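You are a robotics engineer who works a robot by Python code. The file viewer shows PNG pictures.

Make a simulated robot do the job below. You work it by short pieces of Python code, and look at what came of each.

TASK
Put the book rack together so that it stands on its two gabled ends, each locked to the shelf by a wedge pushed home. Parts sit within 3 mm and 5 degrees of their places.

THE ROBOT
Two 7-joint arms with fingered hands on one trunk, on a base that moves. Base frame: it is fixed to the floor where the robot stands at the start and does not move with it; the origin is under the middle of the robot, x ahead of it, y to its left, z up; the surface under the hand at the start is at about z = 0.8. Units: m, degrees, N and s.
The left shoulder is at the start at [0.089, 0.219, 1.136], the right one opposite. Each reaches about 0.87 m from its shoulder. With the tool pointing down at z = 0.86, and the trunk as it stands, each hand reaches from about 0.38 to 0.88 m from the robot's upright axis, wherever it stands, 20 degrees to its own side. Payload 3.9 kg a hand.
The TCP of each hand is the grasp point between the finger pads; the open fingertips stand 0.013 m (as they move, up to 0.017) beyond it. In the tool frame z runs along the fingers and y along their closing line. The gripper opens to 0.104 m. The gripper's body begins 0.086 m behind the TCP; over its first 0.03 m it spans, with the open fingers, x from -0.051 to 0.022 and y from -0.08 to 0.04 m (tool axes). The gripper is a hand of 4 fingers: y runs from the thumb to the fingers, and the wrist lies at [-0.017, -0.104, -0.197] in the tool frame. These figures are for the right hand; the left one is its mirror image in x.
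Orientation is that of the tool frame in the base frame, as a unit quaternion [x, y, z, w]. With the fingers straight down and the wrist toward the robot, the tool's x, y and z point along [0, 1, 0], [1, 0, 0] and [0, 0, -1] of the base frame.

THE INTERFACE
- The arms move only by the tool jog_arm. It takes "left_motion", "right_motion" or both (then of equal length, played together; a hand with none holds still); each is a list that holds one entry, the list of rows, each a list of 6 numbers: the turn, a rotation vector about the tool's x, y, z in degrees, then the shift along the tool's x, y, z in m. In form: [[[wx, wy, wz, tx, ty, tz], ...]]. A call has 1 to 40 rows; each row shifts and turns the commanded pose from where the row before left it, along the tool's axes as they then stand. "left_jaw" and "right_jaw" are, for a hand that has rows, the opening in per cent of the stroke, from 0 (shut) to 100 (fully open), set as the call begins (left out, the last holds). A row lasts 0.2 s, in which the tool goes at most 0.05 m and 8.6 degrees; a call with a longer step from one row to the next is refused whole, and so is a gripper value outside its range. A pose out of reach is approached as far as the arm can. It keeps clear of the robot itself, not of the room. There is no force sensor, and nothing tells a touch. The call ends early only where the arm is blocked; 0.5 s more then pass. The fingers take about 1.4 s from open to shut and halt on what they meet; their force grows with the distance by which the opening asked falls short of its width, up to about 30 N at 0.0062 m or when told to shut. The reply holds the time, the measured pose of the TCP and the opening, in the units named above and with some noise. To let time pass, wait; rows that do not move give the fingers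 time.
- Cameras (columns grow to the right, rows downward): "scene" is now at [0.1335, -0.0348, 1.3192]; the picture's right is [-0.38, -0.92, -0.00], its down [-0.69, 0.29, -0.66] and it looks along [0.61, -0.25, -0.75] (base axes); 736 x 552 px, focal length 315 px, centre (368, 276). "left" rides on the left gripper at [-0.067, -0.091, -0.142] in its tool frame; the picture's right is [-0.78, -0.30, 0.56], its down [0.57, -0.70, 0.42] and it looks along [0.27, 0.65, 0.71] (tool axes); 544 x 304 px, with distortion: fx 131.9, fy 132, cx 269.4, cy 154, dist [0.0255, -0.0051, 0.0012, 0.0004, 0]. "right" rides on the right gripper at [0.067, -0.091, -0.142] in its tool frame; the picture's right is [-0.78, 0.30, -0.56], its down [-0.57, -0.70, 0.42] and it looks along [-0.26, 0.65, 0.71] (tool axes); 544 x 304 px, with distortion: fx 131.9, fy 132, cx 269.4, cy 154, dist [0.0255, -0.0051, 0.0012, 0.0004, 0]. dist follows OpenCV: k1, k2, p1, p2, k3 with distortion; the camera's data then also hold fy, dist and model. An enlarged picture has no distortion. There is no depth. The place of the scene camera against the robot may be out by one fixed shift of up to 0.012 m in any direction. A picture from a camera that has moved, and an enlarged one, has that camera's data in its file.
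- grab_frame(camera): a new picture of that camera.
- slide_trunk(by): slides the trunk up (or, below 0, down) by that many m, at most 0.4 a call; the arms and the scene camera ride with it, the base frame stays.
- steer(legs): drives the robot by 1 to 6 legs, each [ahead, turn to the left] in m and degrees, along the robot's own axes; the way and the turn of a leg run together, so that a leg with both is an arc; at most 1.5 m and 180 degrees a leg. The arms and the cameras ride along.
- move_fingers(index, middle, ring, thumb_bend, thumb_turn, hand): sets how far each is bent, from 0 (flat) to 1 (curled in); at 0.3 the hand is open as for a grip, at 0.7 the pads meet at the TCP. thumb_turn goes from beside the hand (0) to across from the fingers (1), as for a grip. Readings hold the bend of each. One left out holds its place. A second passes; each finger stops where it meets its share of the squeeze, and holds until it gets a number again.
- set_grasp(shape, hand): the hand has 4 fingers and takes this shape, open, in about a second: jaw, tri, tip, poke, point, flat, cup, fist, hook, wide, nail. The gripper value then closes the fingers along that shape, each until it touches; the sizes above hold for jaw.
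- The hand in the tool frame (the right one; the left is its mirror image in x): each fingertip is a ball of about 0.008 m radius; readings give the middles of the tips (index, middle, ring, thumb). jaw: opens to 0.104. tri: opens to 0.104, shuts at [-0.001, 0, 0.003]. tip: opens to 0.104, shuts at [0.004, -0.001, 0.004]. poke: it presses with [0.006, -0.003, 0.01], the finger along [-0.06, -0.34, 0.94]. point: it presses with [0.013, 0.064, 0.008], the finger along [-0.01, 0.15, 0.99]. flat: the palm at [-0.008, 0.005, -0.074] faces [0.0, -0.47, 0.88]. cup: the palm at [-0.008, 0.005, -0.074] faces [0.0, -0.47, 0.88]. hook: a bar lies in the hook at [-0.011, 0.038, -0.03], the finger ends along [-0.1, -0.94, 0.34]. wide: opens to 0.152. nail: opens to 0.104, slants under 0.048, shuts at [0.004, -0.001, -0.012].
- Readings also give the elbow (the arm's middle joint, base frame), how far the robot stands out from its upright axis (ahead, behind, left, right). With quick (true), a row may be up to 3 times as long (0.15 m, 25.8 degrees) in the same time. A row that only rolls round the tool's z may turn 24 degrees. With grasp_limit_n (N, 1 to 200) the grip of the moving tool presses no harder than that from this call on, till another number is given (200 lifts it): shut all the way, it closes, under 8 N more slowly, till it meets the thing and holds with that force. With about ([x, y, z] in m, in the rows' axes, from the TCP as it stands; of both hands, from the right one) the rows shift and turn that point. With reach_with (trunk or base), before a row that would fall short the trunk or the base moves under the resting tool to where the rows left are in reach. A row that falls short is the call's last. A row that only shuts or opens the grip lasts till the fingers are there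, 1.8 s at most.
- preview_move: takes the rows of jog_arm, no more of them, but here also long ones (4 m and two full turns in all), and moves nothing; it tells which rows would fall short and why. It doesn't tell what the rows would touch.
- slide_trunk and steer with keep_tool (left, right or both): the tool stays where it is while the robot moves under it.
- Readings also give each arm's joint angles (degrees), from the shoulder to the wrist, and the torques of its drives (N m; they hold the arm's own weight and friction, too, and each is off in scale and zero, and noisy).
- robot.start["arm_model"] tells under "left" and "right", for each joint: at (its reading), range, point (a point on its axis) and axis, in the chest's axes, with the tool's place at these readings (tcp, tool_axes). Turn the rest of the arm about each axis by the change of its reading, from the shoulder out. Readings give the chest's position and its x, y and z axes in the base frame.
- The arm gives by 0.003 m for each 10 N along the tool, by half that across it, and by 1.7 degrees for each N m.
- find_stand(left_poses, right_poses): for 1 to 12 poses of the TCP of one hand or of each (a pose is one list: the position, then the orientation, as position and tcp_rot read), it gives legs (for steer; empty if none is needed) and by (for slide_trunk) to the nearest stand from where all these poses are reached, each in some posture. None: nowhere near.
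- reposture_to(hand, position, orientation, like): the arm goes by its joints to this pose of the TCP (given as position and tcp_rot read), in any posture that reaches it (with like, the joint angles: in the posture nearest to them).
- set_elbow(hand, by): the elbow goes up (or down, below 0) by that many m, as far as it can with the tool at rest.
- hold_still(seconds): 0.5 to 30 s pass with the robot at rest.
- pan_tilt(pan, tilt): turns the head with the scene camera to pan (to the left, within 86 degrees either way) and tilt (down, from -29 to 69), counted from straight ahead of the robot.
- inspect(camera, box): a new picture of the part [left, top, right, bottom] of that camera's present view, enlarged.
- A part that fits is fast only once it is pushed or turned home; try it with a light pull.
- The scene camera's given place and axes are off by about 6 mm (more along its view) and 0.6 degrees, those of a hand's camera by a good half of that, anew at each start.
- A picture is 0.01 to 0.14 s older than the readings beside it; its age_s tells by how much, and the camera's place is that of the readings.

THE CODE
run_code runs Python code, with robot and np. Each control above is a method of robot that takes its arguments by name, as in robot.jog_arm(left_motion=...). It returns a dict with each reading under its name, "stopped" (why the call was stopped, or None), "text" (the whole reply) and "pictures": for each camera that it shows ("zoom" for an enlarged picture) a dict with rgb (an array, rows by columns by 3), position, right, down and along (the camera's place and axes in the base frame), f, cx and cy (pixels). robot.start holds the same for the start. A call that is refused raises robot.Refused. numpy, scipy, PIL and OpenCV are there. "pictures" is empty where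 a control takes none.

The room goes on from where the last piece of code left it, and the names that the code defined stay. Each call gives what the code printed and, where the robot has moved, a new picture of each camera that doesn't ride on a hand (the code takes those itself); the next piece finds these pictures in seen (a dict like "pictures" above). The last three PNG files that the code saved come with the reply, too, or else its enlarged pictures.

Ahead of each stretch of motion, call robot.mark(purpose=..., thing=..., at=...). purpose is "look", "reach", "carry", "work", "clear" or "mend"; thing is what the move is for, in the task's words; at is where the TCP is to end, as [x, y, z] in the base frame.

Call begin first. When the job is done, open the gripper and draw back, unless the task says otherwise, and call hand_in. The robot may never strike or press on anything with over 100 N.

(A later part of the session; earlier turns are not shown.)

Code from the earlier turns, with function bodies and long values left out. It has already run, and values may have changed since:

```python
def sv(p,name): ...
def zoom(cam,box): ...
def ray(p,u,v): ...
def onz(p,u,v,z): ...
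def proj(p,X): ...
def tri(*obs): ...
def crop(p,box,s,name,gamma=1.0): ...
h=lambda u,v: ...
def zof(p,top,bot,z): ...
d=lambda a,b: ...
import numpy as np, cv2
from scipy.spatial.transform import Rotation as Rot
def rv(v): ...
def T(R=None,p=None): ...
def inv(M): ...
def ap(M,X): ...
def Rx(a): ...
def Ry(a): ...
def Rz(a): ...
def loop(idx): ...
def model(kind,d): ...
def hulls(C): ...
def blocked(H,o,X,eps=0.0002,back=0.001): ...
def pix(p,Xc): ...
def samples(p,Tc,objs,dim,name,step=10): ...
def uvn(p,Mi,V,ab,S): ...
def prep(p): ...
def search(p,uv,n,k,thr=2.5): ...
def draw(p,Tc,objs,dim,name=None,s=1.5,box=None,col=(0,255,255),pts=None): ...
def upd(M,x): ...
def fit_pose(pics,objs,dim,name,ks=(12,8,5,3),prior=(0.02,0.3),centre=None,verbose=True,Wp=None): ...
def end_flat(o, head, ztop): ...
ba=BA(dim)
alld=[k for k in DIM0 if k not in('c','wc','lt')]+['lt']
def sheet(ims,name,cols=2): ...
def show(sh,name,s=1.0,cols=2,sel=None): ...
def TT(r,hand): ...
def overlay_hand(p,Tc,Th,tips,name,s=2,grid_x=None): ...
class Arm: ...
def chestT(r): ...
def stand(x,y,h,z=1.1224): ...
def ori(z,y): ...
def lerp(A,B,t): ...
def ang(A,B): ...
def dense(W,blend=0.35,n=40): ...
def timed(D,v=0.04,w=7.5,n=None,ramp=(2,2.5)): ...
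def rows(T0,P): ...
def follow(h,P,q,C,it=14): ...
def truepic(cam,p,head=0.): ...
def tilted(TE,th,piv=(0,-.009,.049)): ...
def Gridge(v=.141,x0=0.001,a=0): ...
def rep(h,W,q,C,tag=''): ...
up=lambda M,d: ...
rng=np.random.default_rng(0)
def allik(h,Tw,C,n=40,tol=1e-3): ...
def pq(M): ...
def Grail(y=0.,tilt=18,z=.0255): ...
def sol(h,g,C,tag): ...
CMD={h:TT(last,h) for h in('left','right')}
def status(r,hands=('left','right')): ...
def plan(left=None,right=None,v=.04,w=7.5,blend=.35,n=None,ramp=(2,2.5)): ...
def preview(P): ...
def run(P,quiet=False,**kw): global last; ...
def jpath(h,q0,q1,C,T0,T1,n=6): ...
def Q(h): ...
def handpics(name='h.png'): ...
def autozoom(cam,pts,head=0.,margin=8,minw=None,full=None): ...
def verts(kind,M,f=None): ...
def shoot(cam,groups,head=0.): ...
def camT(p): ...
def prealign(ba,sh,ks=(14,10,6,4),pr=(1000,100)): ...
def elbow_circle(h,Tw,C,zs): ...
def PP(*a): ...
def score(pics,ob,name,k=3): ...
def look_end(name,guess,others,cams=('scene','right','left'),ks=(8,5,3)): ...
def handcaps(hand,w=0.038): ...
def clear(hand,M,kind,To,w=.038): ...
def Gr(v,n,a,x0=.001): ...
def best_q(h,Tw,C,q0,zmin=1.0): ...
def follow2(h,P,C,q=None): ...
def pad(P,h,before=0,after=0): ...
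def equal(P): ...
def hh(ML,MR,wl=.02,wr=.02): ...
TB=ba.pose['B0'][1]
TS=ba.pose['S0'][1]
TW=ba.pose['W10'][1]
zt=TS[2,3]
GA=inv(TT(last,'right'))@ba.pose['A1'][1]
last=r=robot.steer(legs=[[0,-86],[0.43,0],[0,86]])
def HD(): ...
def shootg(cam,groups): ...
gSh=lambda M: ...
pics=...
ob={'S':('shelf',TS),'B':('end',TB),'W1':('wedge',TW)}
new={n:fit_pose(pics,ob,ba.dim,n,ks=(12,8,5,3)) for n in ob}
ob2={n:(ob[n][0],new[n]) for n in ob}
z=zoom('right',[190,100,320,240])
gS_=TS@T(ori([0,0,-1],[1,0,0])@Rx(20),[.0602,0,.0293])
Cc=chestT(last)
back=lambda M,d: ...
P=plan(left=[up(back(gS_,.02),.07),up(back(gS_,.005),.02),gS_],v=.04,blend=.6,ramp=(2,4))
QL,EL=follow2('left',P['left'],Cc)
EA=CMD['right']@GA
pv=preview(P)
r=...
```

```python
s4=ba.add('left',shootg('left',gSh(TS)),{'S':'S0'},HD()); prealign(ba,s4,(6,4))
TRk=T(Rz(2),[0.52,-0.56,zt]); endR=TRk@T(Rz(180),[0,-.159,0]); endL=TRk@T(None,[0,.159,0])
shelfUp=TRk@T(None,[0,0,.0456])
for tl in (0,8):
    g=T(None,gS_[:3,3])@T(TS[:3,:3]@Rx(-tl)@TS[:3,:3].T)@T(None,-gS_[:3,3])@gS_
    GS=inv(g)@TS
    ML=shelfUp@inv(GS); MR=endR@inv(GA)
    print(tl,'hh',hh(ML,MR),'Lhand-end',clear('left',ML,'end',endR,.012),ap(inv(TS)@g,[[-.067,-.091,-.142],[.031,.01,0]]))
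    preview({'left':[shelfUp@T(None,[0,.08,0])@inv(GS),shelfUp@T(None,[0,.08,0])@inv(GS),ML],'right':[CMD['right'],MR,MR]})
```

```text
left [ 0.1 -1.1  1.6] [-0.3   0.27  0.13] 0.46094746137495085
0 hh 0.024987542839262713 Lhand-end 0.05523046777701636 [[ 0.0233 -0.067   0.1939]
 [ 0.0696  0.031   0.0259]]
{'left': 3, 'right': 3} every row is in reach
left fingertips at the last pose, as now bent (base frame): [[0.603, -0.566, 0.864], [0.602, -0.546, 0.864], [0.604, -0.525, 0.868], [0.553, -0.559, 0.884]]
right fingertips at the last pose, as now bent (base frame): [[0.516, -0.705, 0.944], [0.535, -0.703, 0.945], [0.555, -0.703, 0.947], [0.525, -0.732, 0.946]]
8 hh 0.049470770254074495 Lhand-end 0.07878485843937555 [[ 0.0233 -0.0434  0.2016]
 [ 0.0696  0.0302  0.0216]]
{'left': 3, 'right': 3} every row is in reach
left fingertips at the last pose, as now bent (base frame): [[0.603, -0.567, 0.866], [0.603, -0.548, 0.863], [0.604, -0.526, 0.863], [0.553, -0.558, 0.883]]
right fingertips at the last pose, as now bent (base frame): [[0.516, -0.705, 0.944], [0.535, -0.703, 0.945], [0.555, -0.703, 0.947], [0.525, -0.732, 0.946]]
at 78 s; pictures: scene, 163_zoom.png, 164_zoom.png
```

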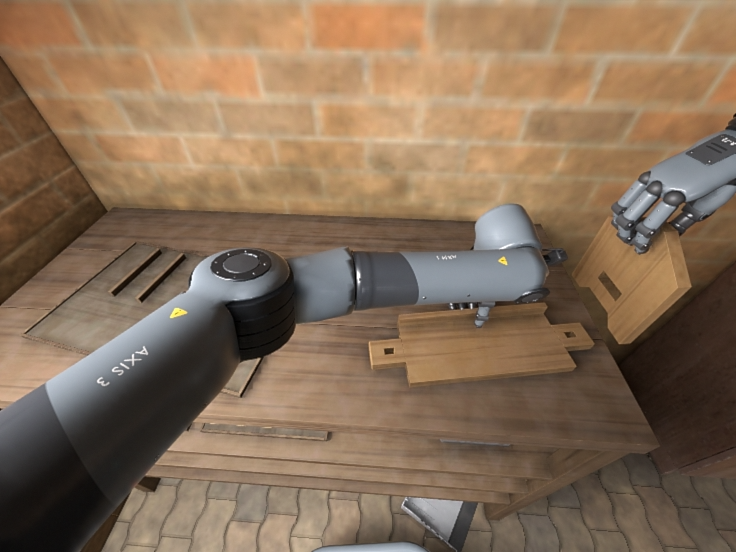

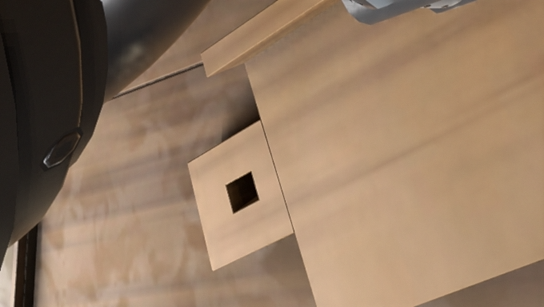

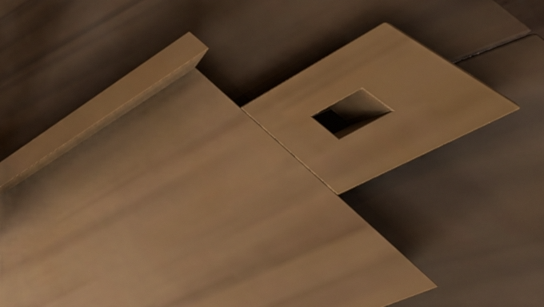

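```python
r=run({'left':[CMD['left']]},left_jaw=0); print('tips',ap(inv(TS)@TT(r,'left'),r['left_fingertips'])*1e3)
GS=inv(TT(last,'left'))@TS
tgt=up(CMD['left'],.02)
robot.mark(purpose='carry',thing='shelf',at=[float(x) for x in tgt[:3,3]])
r=run(plan(left=[tgt],v=.007))
def look_shelf(guess,others,cams=('scene','left'),ks=(10,6,4,3),name='a.png'):
    pics=PP(*[(c,shootg(c,gSh(guess[0]))) for c in cams])
    best=max(guess,key=lambda g:score(pics,{'S':('shelf',g)},'S'))
    ob=dict(others); ob['S']=('shelf',best); M=fit_pose(pics,ob,ba.dim,'S',ks=ks); ob['S']=('shelf',M)
    sheet([draw(p,Tc,ob,ba.dim,None,1.0) for p,Tc in pics],name); return M,pics
def about(M,p,R): return M@T(None,p)@T(R)@T(None,-np.array(p))
def eul(M): return np.round(np.degrees(Rot.from_matrix(M[:3,:3]).as_rotvec()),2)
g=TT(last,'left')@GS
TSg,pics=look_shelf([about(g,[.059,0,.027],Ry(-a)) for a in (0,1.5,3,4.5,6,7.5,9,-2)],{})
print(eul(TSg),TSg[:3,3],'low',verts('shelf',TSg)[:,2].min()-zt,'tips',ap(inv(TSg)@TT(r,'left'),r['left_fingertips'])*1e3)
```

```text
t 80.5 stopped None base [0.0255, -0.4218, 1.1] chest z 1.1244
left [ 0.5509 -0.6401  0.8303] err mm [-1.5 -0.3 -0.9] deg [-0.05 -0.42 -0.2 ] w 0.0082 q [83.3, -0.7, -79.0, 66.0, 63.3, -81.1, 88.2] tau [16.17, 3.35, 8.15, 0.66, -1.51, -0.1, 0.4]
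tips [[67.3251 -7.5819 22.0277]
 [68.2171 10.7133 20.7514]
 [67.8945 29.8206 25.002 ]
 [45.2652  0.5069 30.9368]]
t 82.3 stopped None base [0.0255, -0.4218, 1.1] chest z 1.1251
left [ 0.5528 -0.6399  0.8519] err mm [ 0.4 -0.1  0.7] deg [ 0.06 -0.    0.03] w 0.0076 q [84.8, -0.3, -76.8, 66.2, 64.6, -83.4, 87.4] tau [17.92, 2.9, 8.99, 0.81, -1.7, 0.15, 0.27]
S n 447 med 1.11 in 0.66 sd mm [0.09 0.08 0.14] deg [0.04 0.15 0.03] moved [ 1.6 -1.7 -0.4] [0.9 1.6 0.8]
[0.96 2.03 5.47] [ 0.4956 -0.646   0.8237] low 0.016818047139525505 tips [[65.2608 -6.4648 24.134 ]
 [66.4596 11.7926 22.5937]
 [64.9111 30.9933 26.4555]
 [43.0826  2.0844 32.2874]]
at 82 s; pictures: scene, a.png
```

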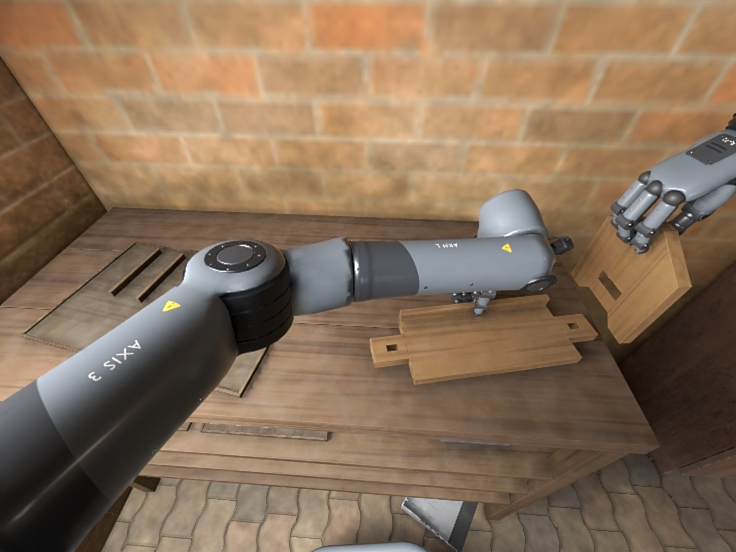

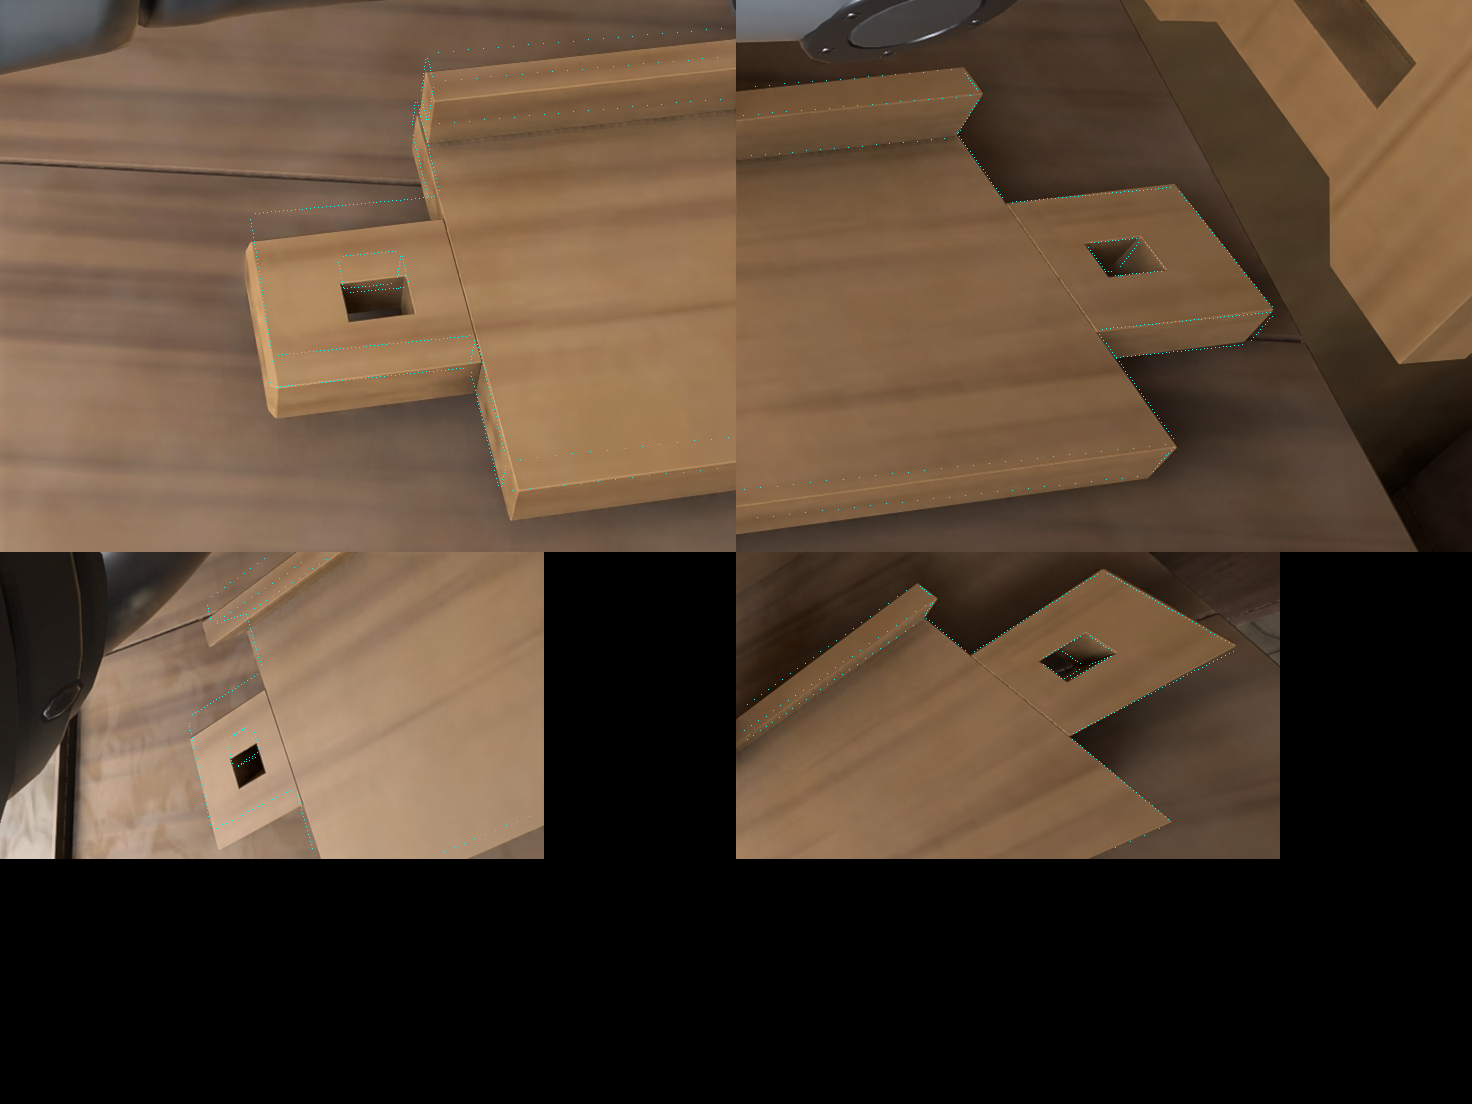

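```python
def quality(pics,ob,name):
    tot=0;n=0
    for p,Tc in pics:
        ab,S=samples(p,Tc,ob,ba.dim,name)
        if len(S)==0: continue
        uv,nn=uvn(p,inv(Tc)@ob[name][1],model(ob[name][0],ba.dim)[0],ab,S);q,ok,g=search(p,uv,nn,3)
        tot+=(ok*np.exp(-.5*(np.linalg.norm(q-uv,axis=1)/1.2)**2)).sum();n+=len(S)
    return tot/max(n,1)
def robust(pics,ob,name,piv,sd_t=.001,sd_r=2.,n=6,good=.6,ks=(24,16,10,6,4,3)):
    kind,M0=ob[name];best=(-1,None)
    for i in range(n):
        M=M0 if i<2 else T(None,rng.normal(0,sd_t,3))@about(M0,piv,rv(np.radians(rng.normal(0,sd_r,3))))
        o=dict(ob);o[name]=(kind,M)
        try: M=fit_pose(pics,o,ba.dim,name,ks=ks[3:] if i==0 else ks,verbose=False,centre=piv,prior=(.0005,.02))
        except Exception as e: continue
        o[name]=(kind,M);q=quality(pics,o,name)
        if q>best[0]: best=(q,M)
        if i>=1 and best[0]>good: break
    o=dict(ob);o[name]=(kind,best[1]);M=fit_pose(pics,o,ba.dim,name,ks=(4,3),centre=piv);o[name]=(kind,M);print('quality',round(quality(pics,o,name),2));return M
TSg=robust(pics,{'S':('shelf',about(g,[.059,0,.027],Rz(2.5)))},'S',[.059,0,.027])
sheet([draw(p,Tc,{'S':('shelf',TSg)},ba.dim,None,1.0) for p,Tc in pics],'a.png')
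print(eul(TSg),TSg[:3,3],'low',verts('shelf',TSg)[:,2].min()-zt,'tips',ap(inv(TSg)@TT(r,'left'),r['left_fingertips'])*1e3)
```

```text
S n 712 med 0.36 in 0.92 sd mm [0.04 0.04 0.09] deg [0.02 0.06 0.01] moved [ 0. -0. -0.] [-0.  0. -0.]
quality 0.83
[0.81 0.1  6.84] [ 0.492  -0.6463  0.8231] low 0.018167603951894984 tips [[69.412  -8.315  22.588 ]
 [71.0003  9.9158 21.0861]
 [70.0452 29.1285 25.0786]
 [47.729   0.7234 31.5096]]
at 82 s; pictures: a.png
```

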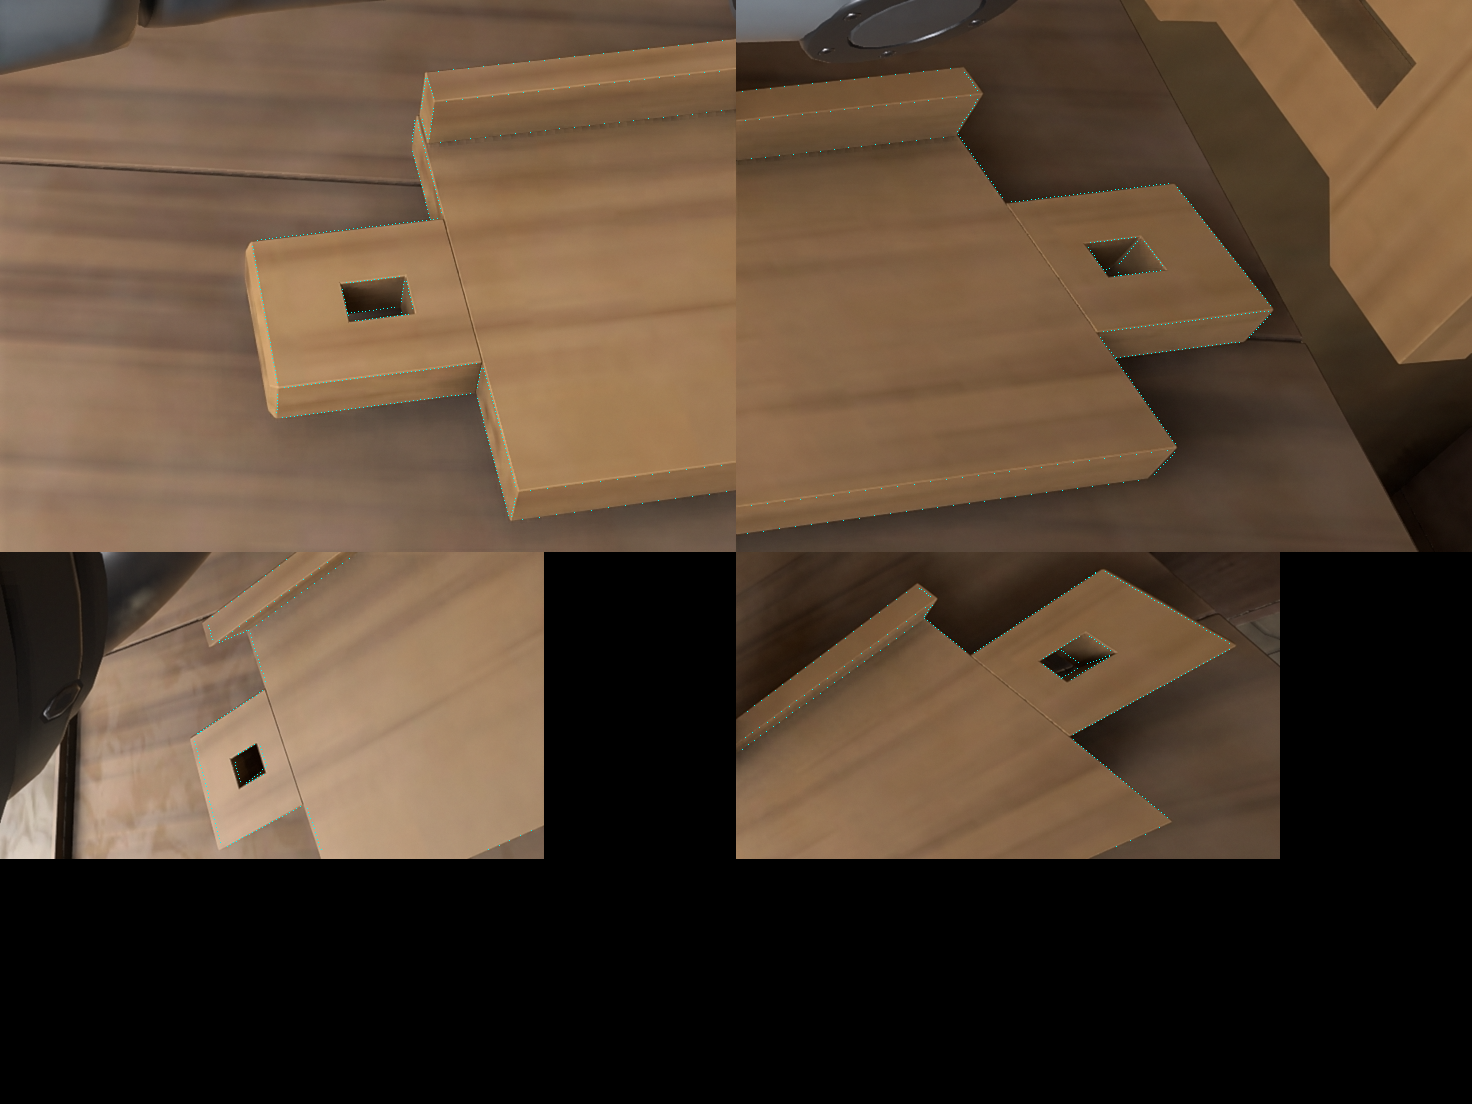

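```python
GS=inv(TT(last,'left'))@TSg
CMD['left']=TT(last,'left')
Spre=shelfUp@T(None,[0,.062+.012,0]); ML=Spre@inv(GS)
Epre=up(endR,.004); MR=Epre@inv(GA)
PL=plan(left=[lerp(CMD['left'],ML,.3)@T(None,[0,0,-.012]),ML],v=.022,blend=.6)
PR=plan(right=[T(None,[0,-.03,.045])@MR,MR],v=.02,blend=.7)
P={**PL,**PR}; pad(P,'right',before=4); equal(P)
print([round(1e3*hh(a,b)) for a,b in zip(P['left'],P['right'])])
print([(round(1e3*ap(inv(b@GA),ap(a@GS,[0,-.212,.008]))[1]),round(1e3*ap(inv(b@GA),ap(a@GS,[0,-.212,.008]))[2])) for a,b in zip(P['left'],P['right'])])
pv=preview(P)
if 'every row is in reach' in pv:
    robot.mark(purpose='carry',thing='shelf and first gabled end',at=[float(x) for x in ML[:3,3]])
    r=run(P)
def look_joint(Sg,Eg,side=-1,cams=('scene','left','right'),name='a.png',quiet=False):
    ten=verts('shelf',Sg,lambda V:V[:,1]*side>.14); oth=verts('shelf',Sg,lambda V:V[:,1]*side<-.14); E=verts('end',Eg)
    low=verts('end',Eg,lambda V:V[:,2]<.07)
    G={'scene':[np.r_[ten,low],E,oth],'left':[np.r_[ten,low],E],'right':[np.r_[ten,low]]}
    shots={c:shootg(c,G[c]) for c in cams}; pics=PP(*shots.items())
    ob={'S':('shelf',Sg),'E':('end',Eg)}
    ob['S']=('shelf',robust(pics,ob,'S',[.059,0,.027],sd_r=1,good=.5)); ob['E']=('end',robust(pics,ob,'E',[0,0,.14],sd_r=1.5,good=.5))
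    sheet([draw(p,Tc,ob,ba.dim,None,1.0) for p,Tc in pics],name)
    return ob['S'][1],ob['E'][1],shots
def rel(S,E,side=-1):
    # tenon tip and axis in a rack-aligned end frame, origin mid mortise
    Ea=E@T(Rz(180) if E[0,0]*S[0,0]<0 else np.eye(3),[0,0,.0542]); D=inv(Ea)@S
    tip=ap(D,[0,side*.212,.00854]); ax=D[:3,1]; c=tip-ax*tip[1]/ax[1]
    print('tip mm',np.round(tip*1e3,2),'axis at mid mortise',np.round(c*1e3,2),'shelf vs end pitch,roll,yaw',eul(D),'| end',eul(Ea),'feet',np.round((ap(E,[[-.075,0,0],[.075,0,0]])[:,2]-zt)*1e3,2),'shelf',eul(S),'shoulder gap',np.round((-side*ap(D,[[-.06,side*.15,.008],[.06,side*.15,.008]])[:,1]-.009)*1e3,2))
    return D
Sm,Em,shots=look_joint(TT(last,'left')@GS,TT(last,'right')@GA); rel(Sm,Em);
```

```text
[59, 67, 81, 99, 114, 121, 126, 130, 129, 120, 111, 104, 100, 99]
[(23, -76), (9, -70), (-10, -62), (-30, -57), (-47, -51), (-56, -41), (-60, -29), (-64, -17), (-62, -5), (-52, 9), (-40, 23), (-29, 37), (-23, 46), (-21, 50)]
{'left': 14, 'right': 14} every row is in reach
left fingertips at the last pose, as now bent (base frame): [[0.587, -0.492, 0.87], [0.588, -0.473, 0.868], [0.586, -0.454, 0.873], [0.565, -0.484, 0.879]]
right fingertips at the last pose, as now bent (base frame): [[0.516, -0.705, 0.948], [0.535, -0.703, 0.949], [0.555, -0.703, 0.951], [0.526, -0.732, 0.95]]
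t 86.2 stopped None base [0.0255, -0.4218, 1.1] chest z 1.117
left [ 0.5782 -0.4847  0.8764] err mm [-0.3 -0.3  0. ] deg [ 0.07 -0.    0.12] w 0.0065 q [78.5, 30.2, -73.6, 95.7, 66.2, -83.9, 80.1] tau [19.05, 3.77, 11.11, 0.3, -1.66, 0.21, 0.31]
right [ 0.525  -0.7207  0.9533] err mm [-2.4  1.1  2.1] deg [0.06 0.19 0.15] w 0.0127 q [31.6, 77.0, -14.5, 104.0, 118.1, -91.4, -59.7] tau [20.12, 11.98, 8.42, 1.68, 0.21, 0.39, 0.18]
S n 807 med 0.5 in 0.9 sd mm [0.09 0.05 0.12] deg [0.05 0.06 0.03] moved [-0.  0.  0.] [0. 0. 0.]
quality 0.78
E n 632 med 0.47 in 0.94 sd mm [0.06 0.05 0.06] deg [0.04 0.05 0.04] moved [0. 0. 0.] [-0.  0. -0.]
quality 0.75
tip mm [ 5.03 19.21 -6.83] axis at mid mortise [ 5.4  0.  -6.9] shelf vs end pitch,roll,yaw [0.2  0.61 1.11] | end [-0.27 -0.28  1.88] feet [7.66 6.94] shelf [-0.08  0.33  2.98] shoulder gap [71.04 73.36]
at 86 s; pictures: scene, a.png
```

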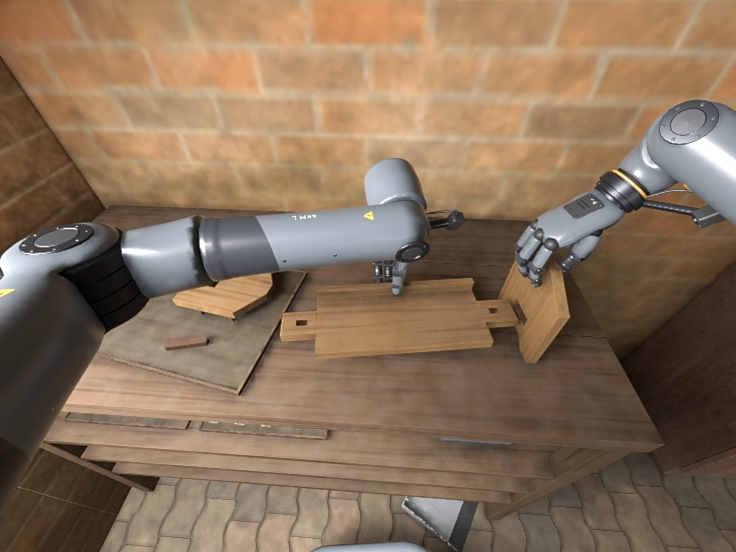

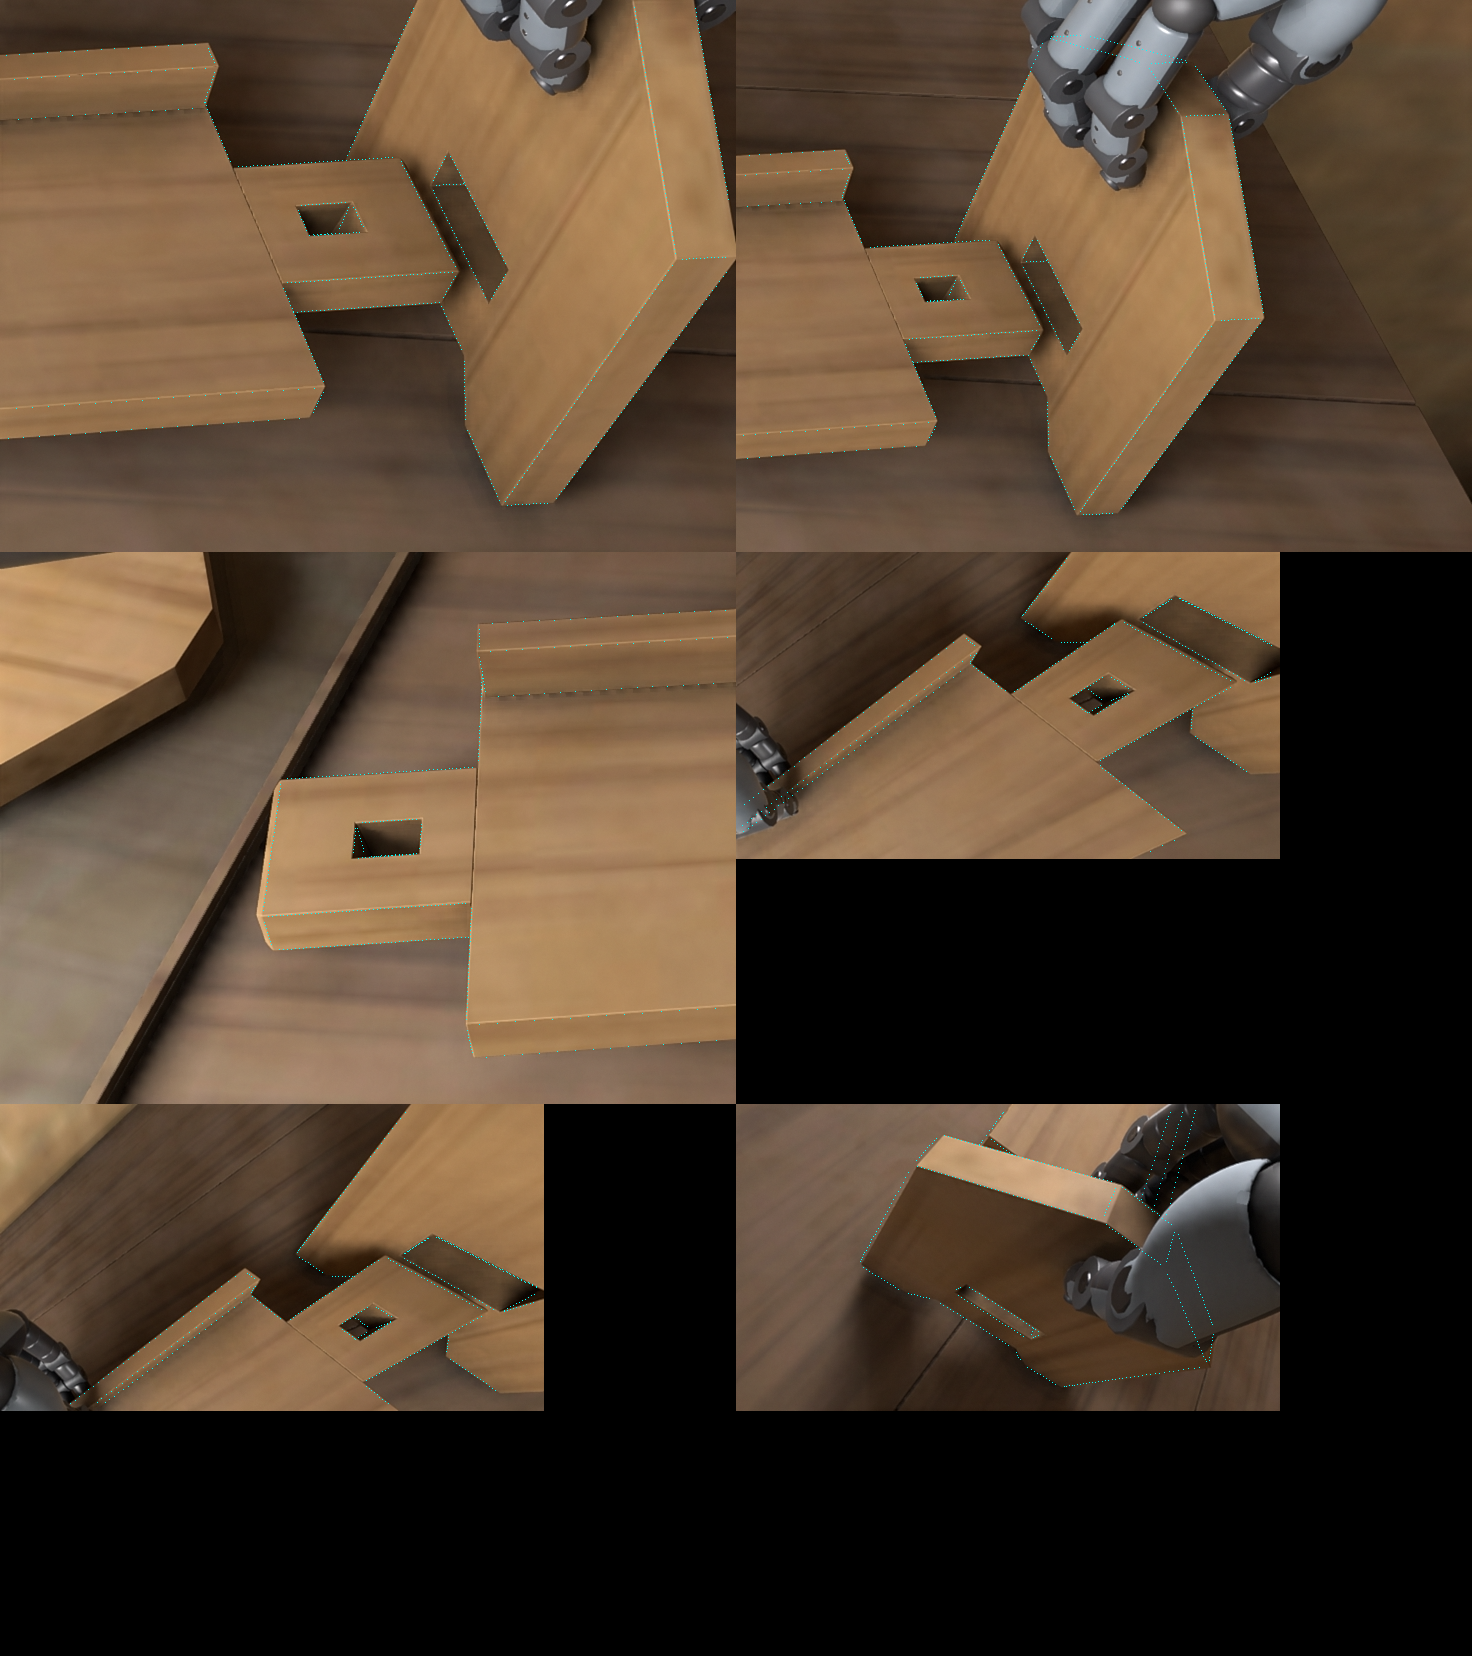

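```python
print('tips',ap(inv(Sm)@TT(last,'left'),last['left_fingertips'])*1e3,last['left_bend'])
ba.pose['S2']=('shelf',Sm); ba.pose['A2']=('end',Em)
new=[ba.add(c,ps,{'S':'S2','A':'A2'},HD()) for c,ps in shots.items()]
ba.match(4,new+[s4]); ba.solve(fs=1.5,dims=alld,verbose=False); ba.match(3,new+[s4]); ba.solve(fs=.8,dims=alld)
Sm=ba.pose['S2'][1]; Em=ba.pose['A2'][1]; zt=ba.pose['S0'][1][2,3]; rel(Sm,Em)
print([np.round(np.r_[sh['dx'][:3]*1e3,np.degrees(sh['dx'][3:])],2) for sh in new])
z=autozoom('scene',ap(TT(last,'left'),last['left_fingertips']),HD()); sv(z,'a.png')
z=autozoom('left',ap(TT(last,'left'),last['left_fingertips']),HD(),minw=80); crop(z,[0,0,544,z['rgb'].shape[0]],2,'b.png',.7)
```

```text
tips [[69.6325 -8.0716 22.7883]
 [70.8703 10.3826 22.2055]
 [72.1265 28.9945 27.0296]
 [48.0358  1.2721 31.6041]] [0.68, 0.67, 0.7, 0.66, 1.0]
med [0.12, 0.15, 0.13, 0.11, 0.33, 0.29, 0.29, 0.34, 0.32, 0.26, 0.22, 0.2, 0.17, 0.28, 0.22, 0.1, 0.17, 0.12, 0.25, 0.14, 0.42, 0.14, 0.31, 0.1, 0.11, 0.09, 0.14, 0.16, 0.16, 0.18, 0.09, 0.2, 0.18, 0.18, 0.42, 0.15, 0.28, 1.0, 0.16, 0.19, 0.13, 0.24, 0.11, 0.13, 0.45, 0.11, 0.12, 0.12, 0.21, 0.27, 0.45, 0.19, 0.4, 0.24, 0.39, 0.2, 0.28, 0.19, 0.16, 0.18, 0.18, 0.8, 0.22] cost 494.7 6186
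scene [-1.21  1.84  4.57 -0.14 -0.19 -0.31] +- [0.42 1.58 1.46 0.03 0.03 0.03]
left [-0.01  2.1  -2.25 -0.25  0.1  -0.01] +- [0.32 0.38 0.63 0.07 0.05 0.04]
right [-2.33 -2.04  3.95 -0.03 -0.01 -0.09] +- [0.27 0.27 0.56 0.04 0.04 0.03]
shift [-1.5  2.8  5.6] {'W': 74.95, 'fi': 44.3, 'aw': 27.9, 'ah': 18.02, 'hs': 135.02, 'H': 174.94, 'rw': 14.01, 'T': 17.5, 'mw': 25.19, 'm0': 44.83, 'm1': 63.52, 'Ws': 65.07, 'L': 150.01, 'Ts': 17.18, 'wt': 24.97, 'h0': 16.06, 'h1': 35.48, 'hw': 6.46, 'tr': 11.78, 'hr': 21.36, 'ri': 1.28, 'Lw': 75.49, 'wh': 10.31, 'wp': 5.49, 'tw': 5.7, 'sk': -0.0, 'lt': 62.38}
A0 [0.724  0.1535 0.8318] [0.3 0.6 0.4]
A1 [ 0.4713 -0.4137  0.9072] [0.2 0.3 0.5]
A2 [ 0.5243 -0.7188  0.8093] [0.3 0.4 0.6]
B0 [ 0.6615 -0.0617  0.8319] [0.2 0.6 0.3]
S0 [ 0.4924 -0.6443  0.8021] [0.2 0.3 0.6]
S2 [ 0.5176 -0.4876  0.8478] [0.3 0.4 0.6]
W10 [ 0.5079 -0.1304  0.8128] [0.6 0.2 0.3]
tip mm [ 4.79 19.22 -6.31] axis at mid mortise [ 5.14  0.   -6.29] shelf vs end pitch,roll,yaw [-0.06  0.38  1.02] | end [-0.16 -0.16  1.87] feet [7.44 7.03] shelf [-0.23  0.22  2.9 ] shoulder gap [71.14 73.28]
[array([-0.02, -0.08,  0.02,  0.04, -0.01, -0.02]), array([-0.11, -0.03,  0.01,  0.  , -0.01,  0.  ]), array([-0.2 ,  0.01, -0.03, -0.  , -0.03,  0.  ])]
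at 86 s; pictures: a.png, b.png
```

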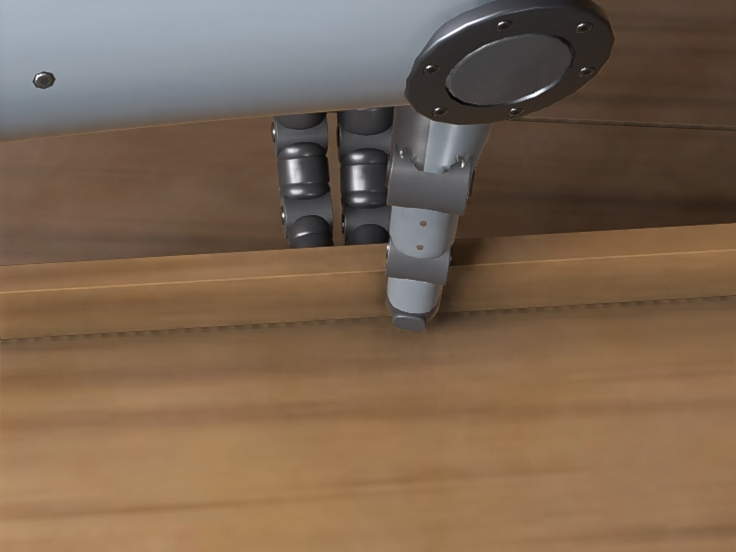

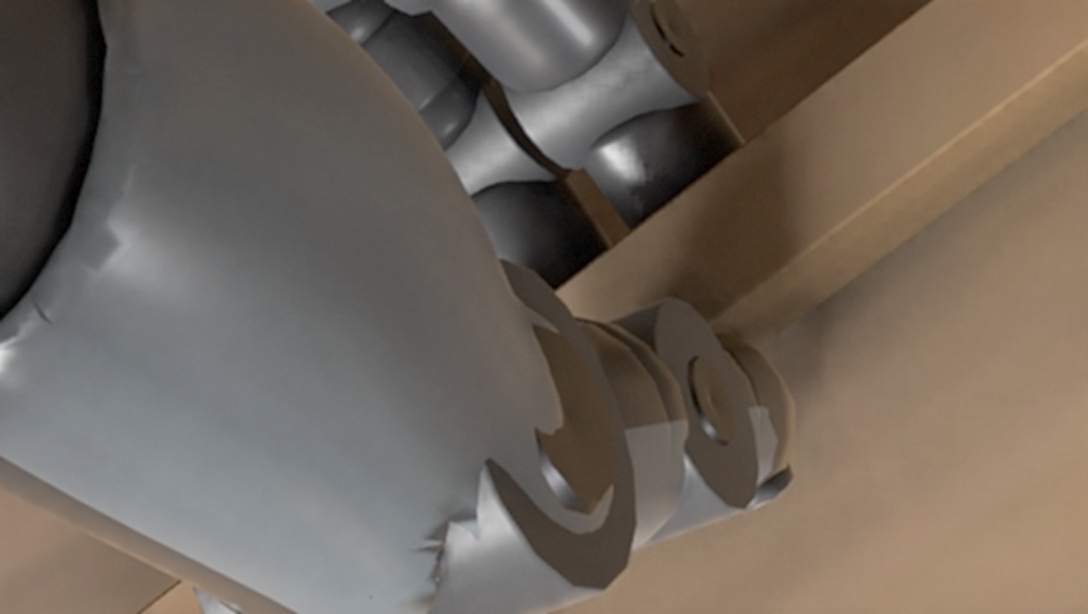

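```python
hS=eul(Sm)[2]
c=ap(Sm,[0,-.231,0]); Et=T(Rz(180+hS),[c[0],c[1],zt-.0012])
Ea=T(Rz(hS),[c[0],c[1],zt])
St=Ea@T(None,[0,.009+.212+.003,.0542-.0086])
dE=Et@inv(Em); dS=St@inv(Sm)
MR=dE@CMD['right']; ML=dS@CMD['left']
robot.mark(purpose='carry',thing='shelf and first gabled end',at=[float(x) for x in ML[:3,3]])
P=plan(left=[ML],right=[up(MR,.004),MR],v=.003,blend=.5)
GS=inv(TT(last,'left'))@Sm; GA=inv(TT(last,'right'))@Em
r=run(P)
Sm,Em,shots=look_joint(TT(last,'left')@GS,TT(last,'right')@GA,cams=('scene','left')); rel(Sm,Em);
```

```text
t 87.9 stopped None base [0.0255, -0.4218, 1.1] chest z 1.1171
left [ 0.5781 -0.4909  0.876 ] err mm [-0.6  0.6 -0.5] deg [-0.17  0.21  0.11] w 0.0065 q [78.8, 29.1, -73.6, 94.8, 66.1, -83.9, 80.3] tau [19.04, 3.45, 11.08, 0.24, -1.49, 0.12, 0.27]
right [ 0.5303 -0.7201  0.9446] err mm [-2.5  1.6  1.9] deg [-0.09  0.14  0.15] w 0.0127 q [32.7, 75.4, -16.0, 102.4, 116.9, -92.3, -61.0] tau [19.12, 11.78, 7.7, 2.1, 0.2, 0.27, 0.19]
S n 823 med 0.41 in 0.92 sd mm [0.07 0.06 0.11] deg [0.04 0.06 0.03] moved [ 0. -0. -0.] [-0.  0. -0.]
quality 0.82
E n 432 med 0.25 in 0.95 sd mm [0.15 0.15 0.2 ] deg [0.05 0.06 0.04] moved [ 0. -0.  0.] [ 0.  0. -0.]
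quality 0.81
tip mm [-0.68 13.57  1.29] axis at mid mortise [-0.68  0.    1.29] shelf vs end pitch,roll,yaw [-0.    0.31 -0.01] | end [-0.39  0.05  2.78] feet [-0.16  0.  ] shelf [-0.4   0.36  2.77] shoulder gap [66.59 66.56]
at 88 s; pictures: scene, a.png
```

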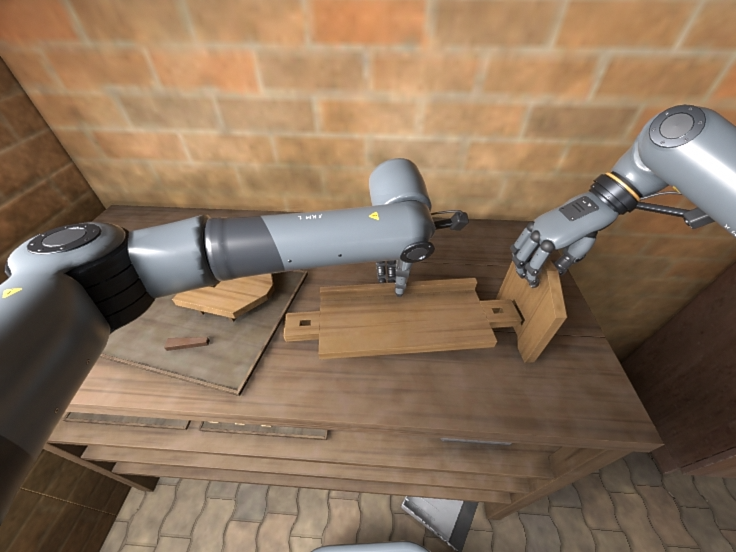

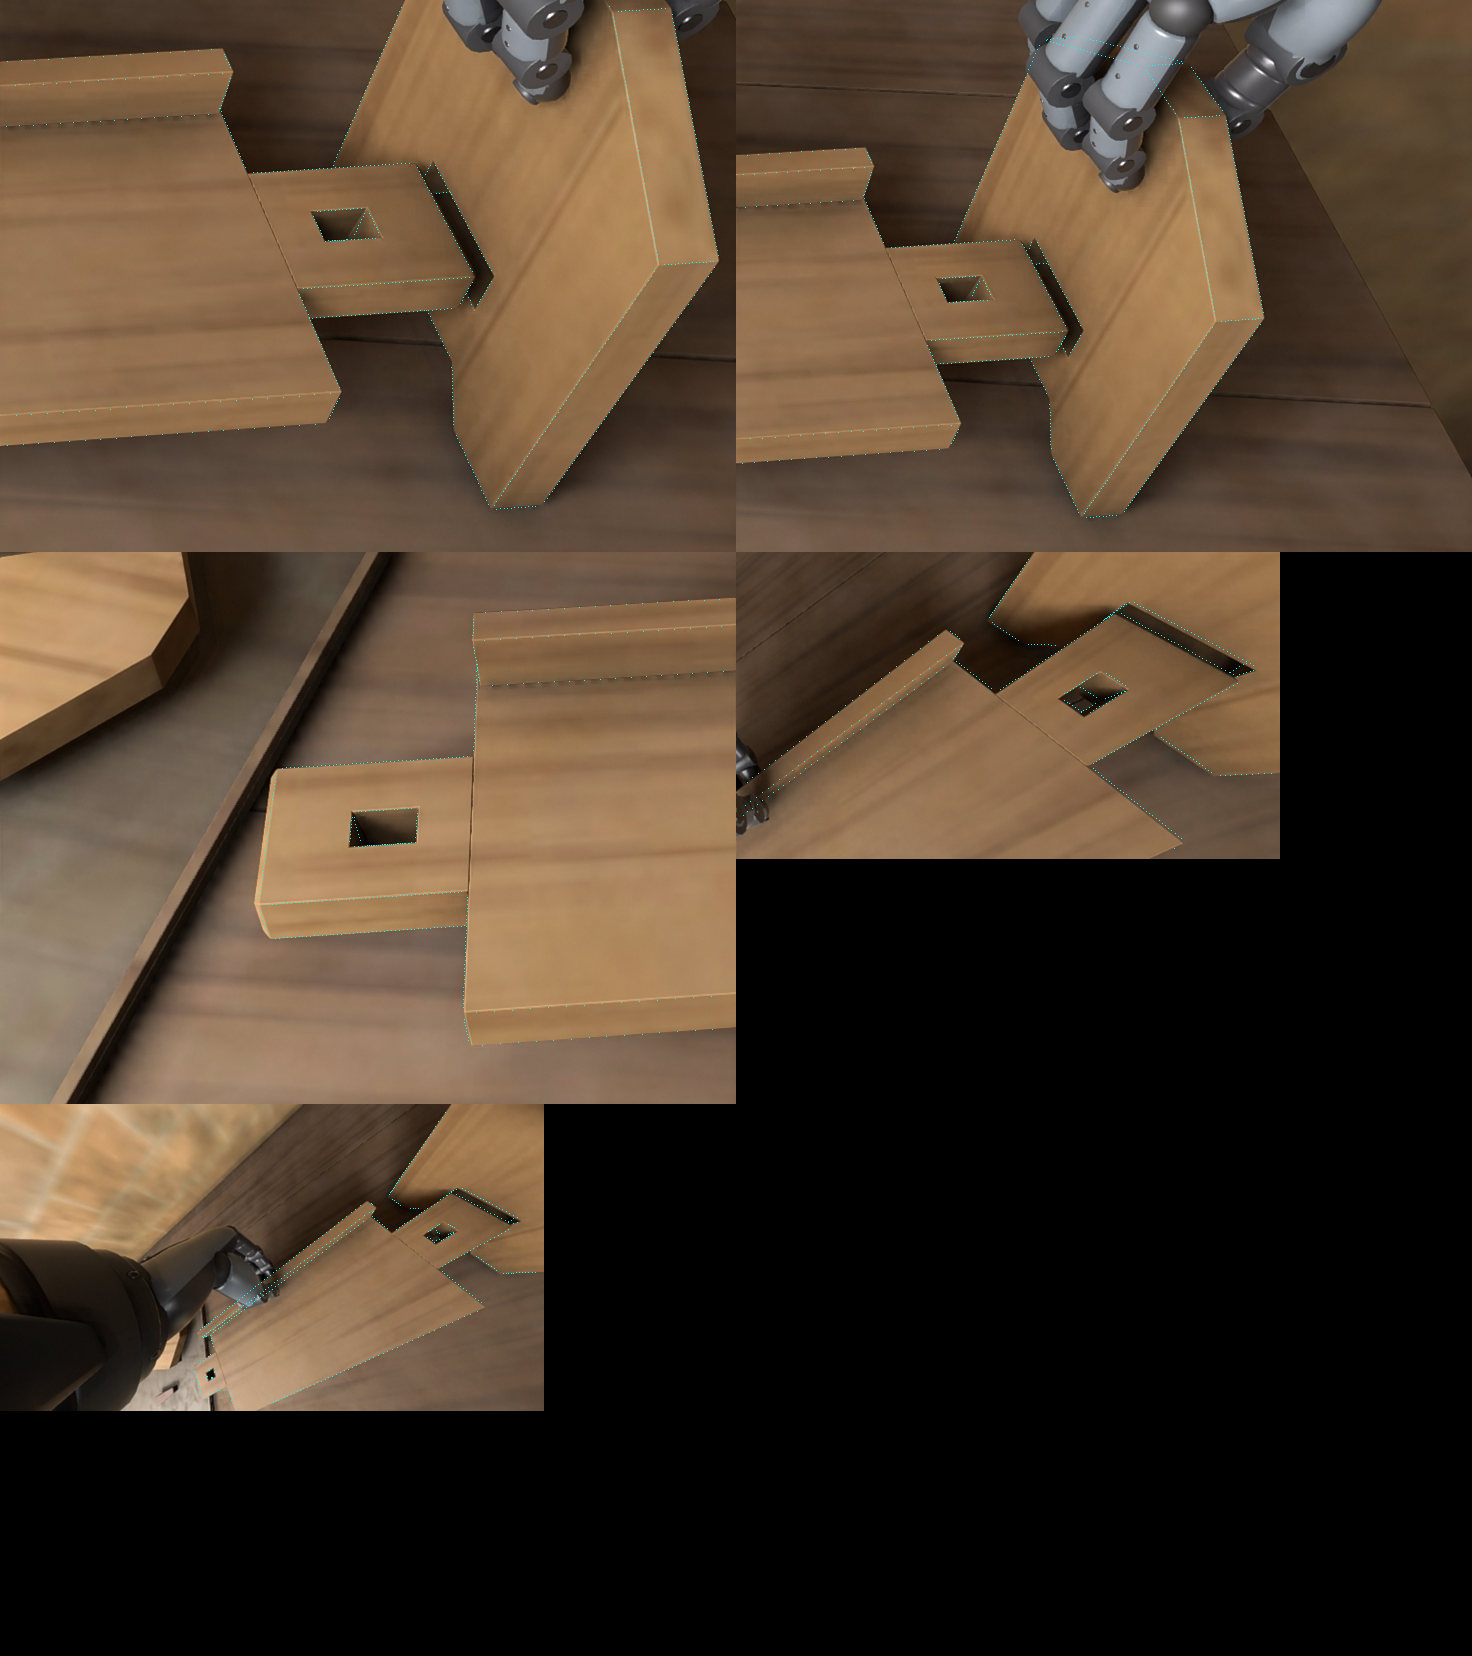

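```python
GS=inv(TT(last,'left'))@Sm; GA=inv(TT(last,'right'))@Em
ax=-Ea[:3,1]; lat=Ea[:3,0]
M1=T(None,.0007*lat+[0,0,-.0013]+.002*ax)@CMD['left']; M2=T(None,.028*ax)@M1
robot.mark(purpose='work',thing='shelf tenon into first gabled end',at=[float(x) for x in M2[:3,3]])
P={'left':[lerp(CMD['left'],M1,.6),M1]+[lerp(M1,M2,t) for t in (.07,.15,.25,.37,.5,.65,.8,.92,1)],'right':[up(CMD['right'],-.0008),up(CMD['right'],-.0015)]}; equal(P)
r=run(P)
Sm,Em,shots=look_joint(TT(last,'left')@GS,TT(last,'right')@GA,cams=('scene','left')); rel(Sm,Em);
```

```text
t 90.6 stopped None base [0.0255, -0.4218, 1.1] chest z 1.1171
left [ 0.5797 -0.5207  0.876 ] err mm [-1.2  0.7  0.8] deg [-0.17  0.21  0.11] w 0.0065 q [80.4, 23.5, -73.9, 89.1, 66.0, -84.1, 80.5] tau [19.27, 3.1, 10.34, 0.39, -1.73, 0.3, 0.28]
right [ 0.5303 -0.7196  0.9444] err mm [-2.5  2.1  3.2] deg [-0.08  0.03  0.27] w 0.0128 q [32.7, 75.3, -16.0, 102.5, 116.8, -92.2, -61.0] tau [16.24, 10.93, 6.53, 2.0, 0.12, 0.07, 0.2]
S n 774 med 0.4 in 0.94 sd mm [0.08 0.06 0.11] deg [0.05 0.05 0.03] moved [ 0. -0. -0.] [-0.  0. -0.]
quality 0.85
E n 447 med 0.26 in 0.98 sd mm [0.12 0.12 0.17] deg [0.05 0.06 0.04] moved [ 0. -0.  0.] [ 0.  0. -0.]
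quality 0.86
tip mm [  0.09 -16.94   0.07] axis at mid mortise [0.06 0.   0.17] shelf vs end pitch,roll,yaw [0.33 0.18 0.09] | end [-0.56  0.01  2.79] feet [-0.09 -0.02] shelf [-0.23  0.2   2.87] shoulder gap [35.97 36.16]
at 91 s; pictures: scene, a.png
```

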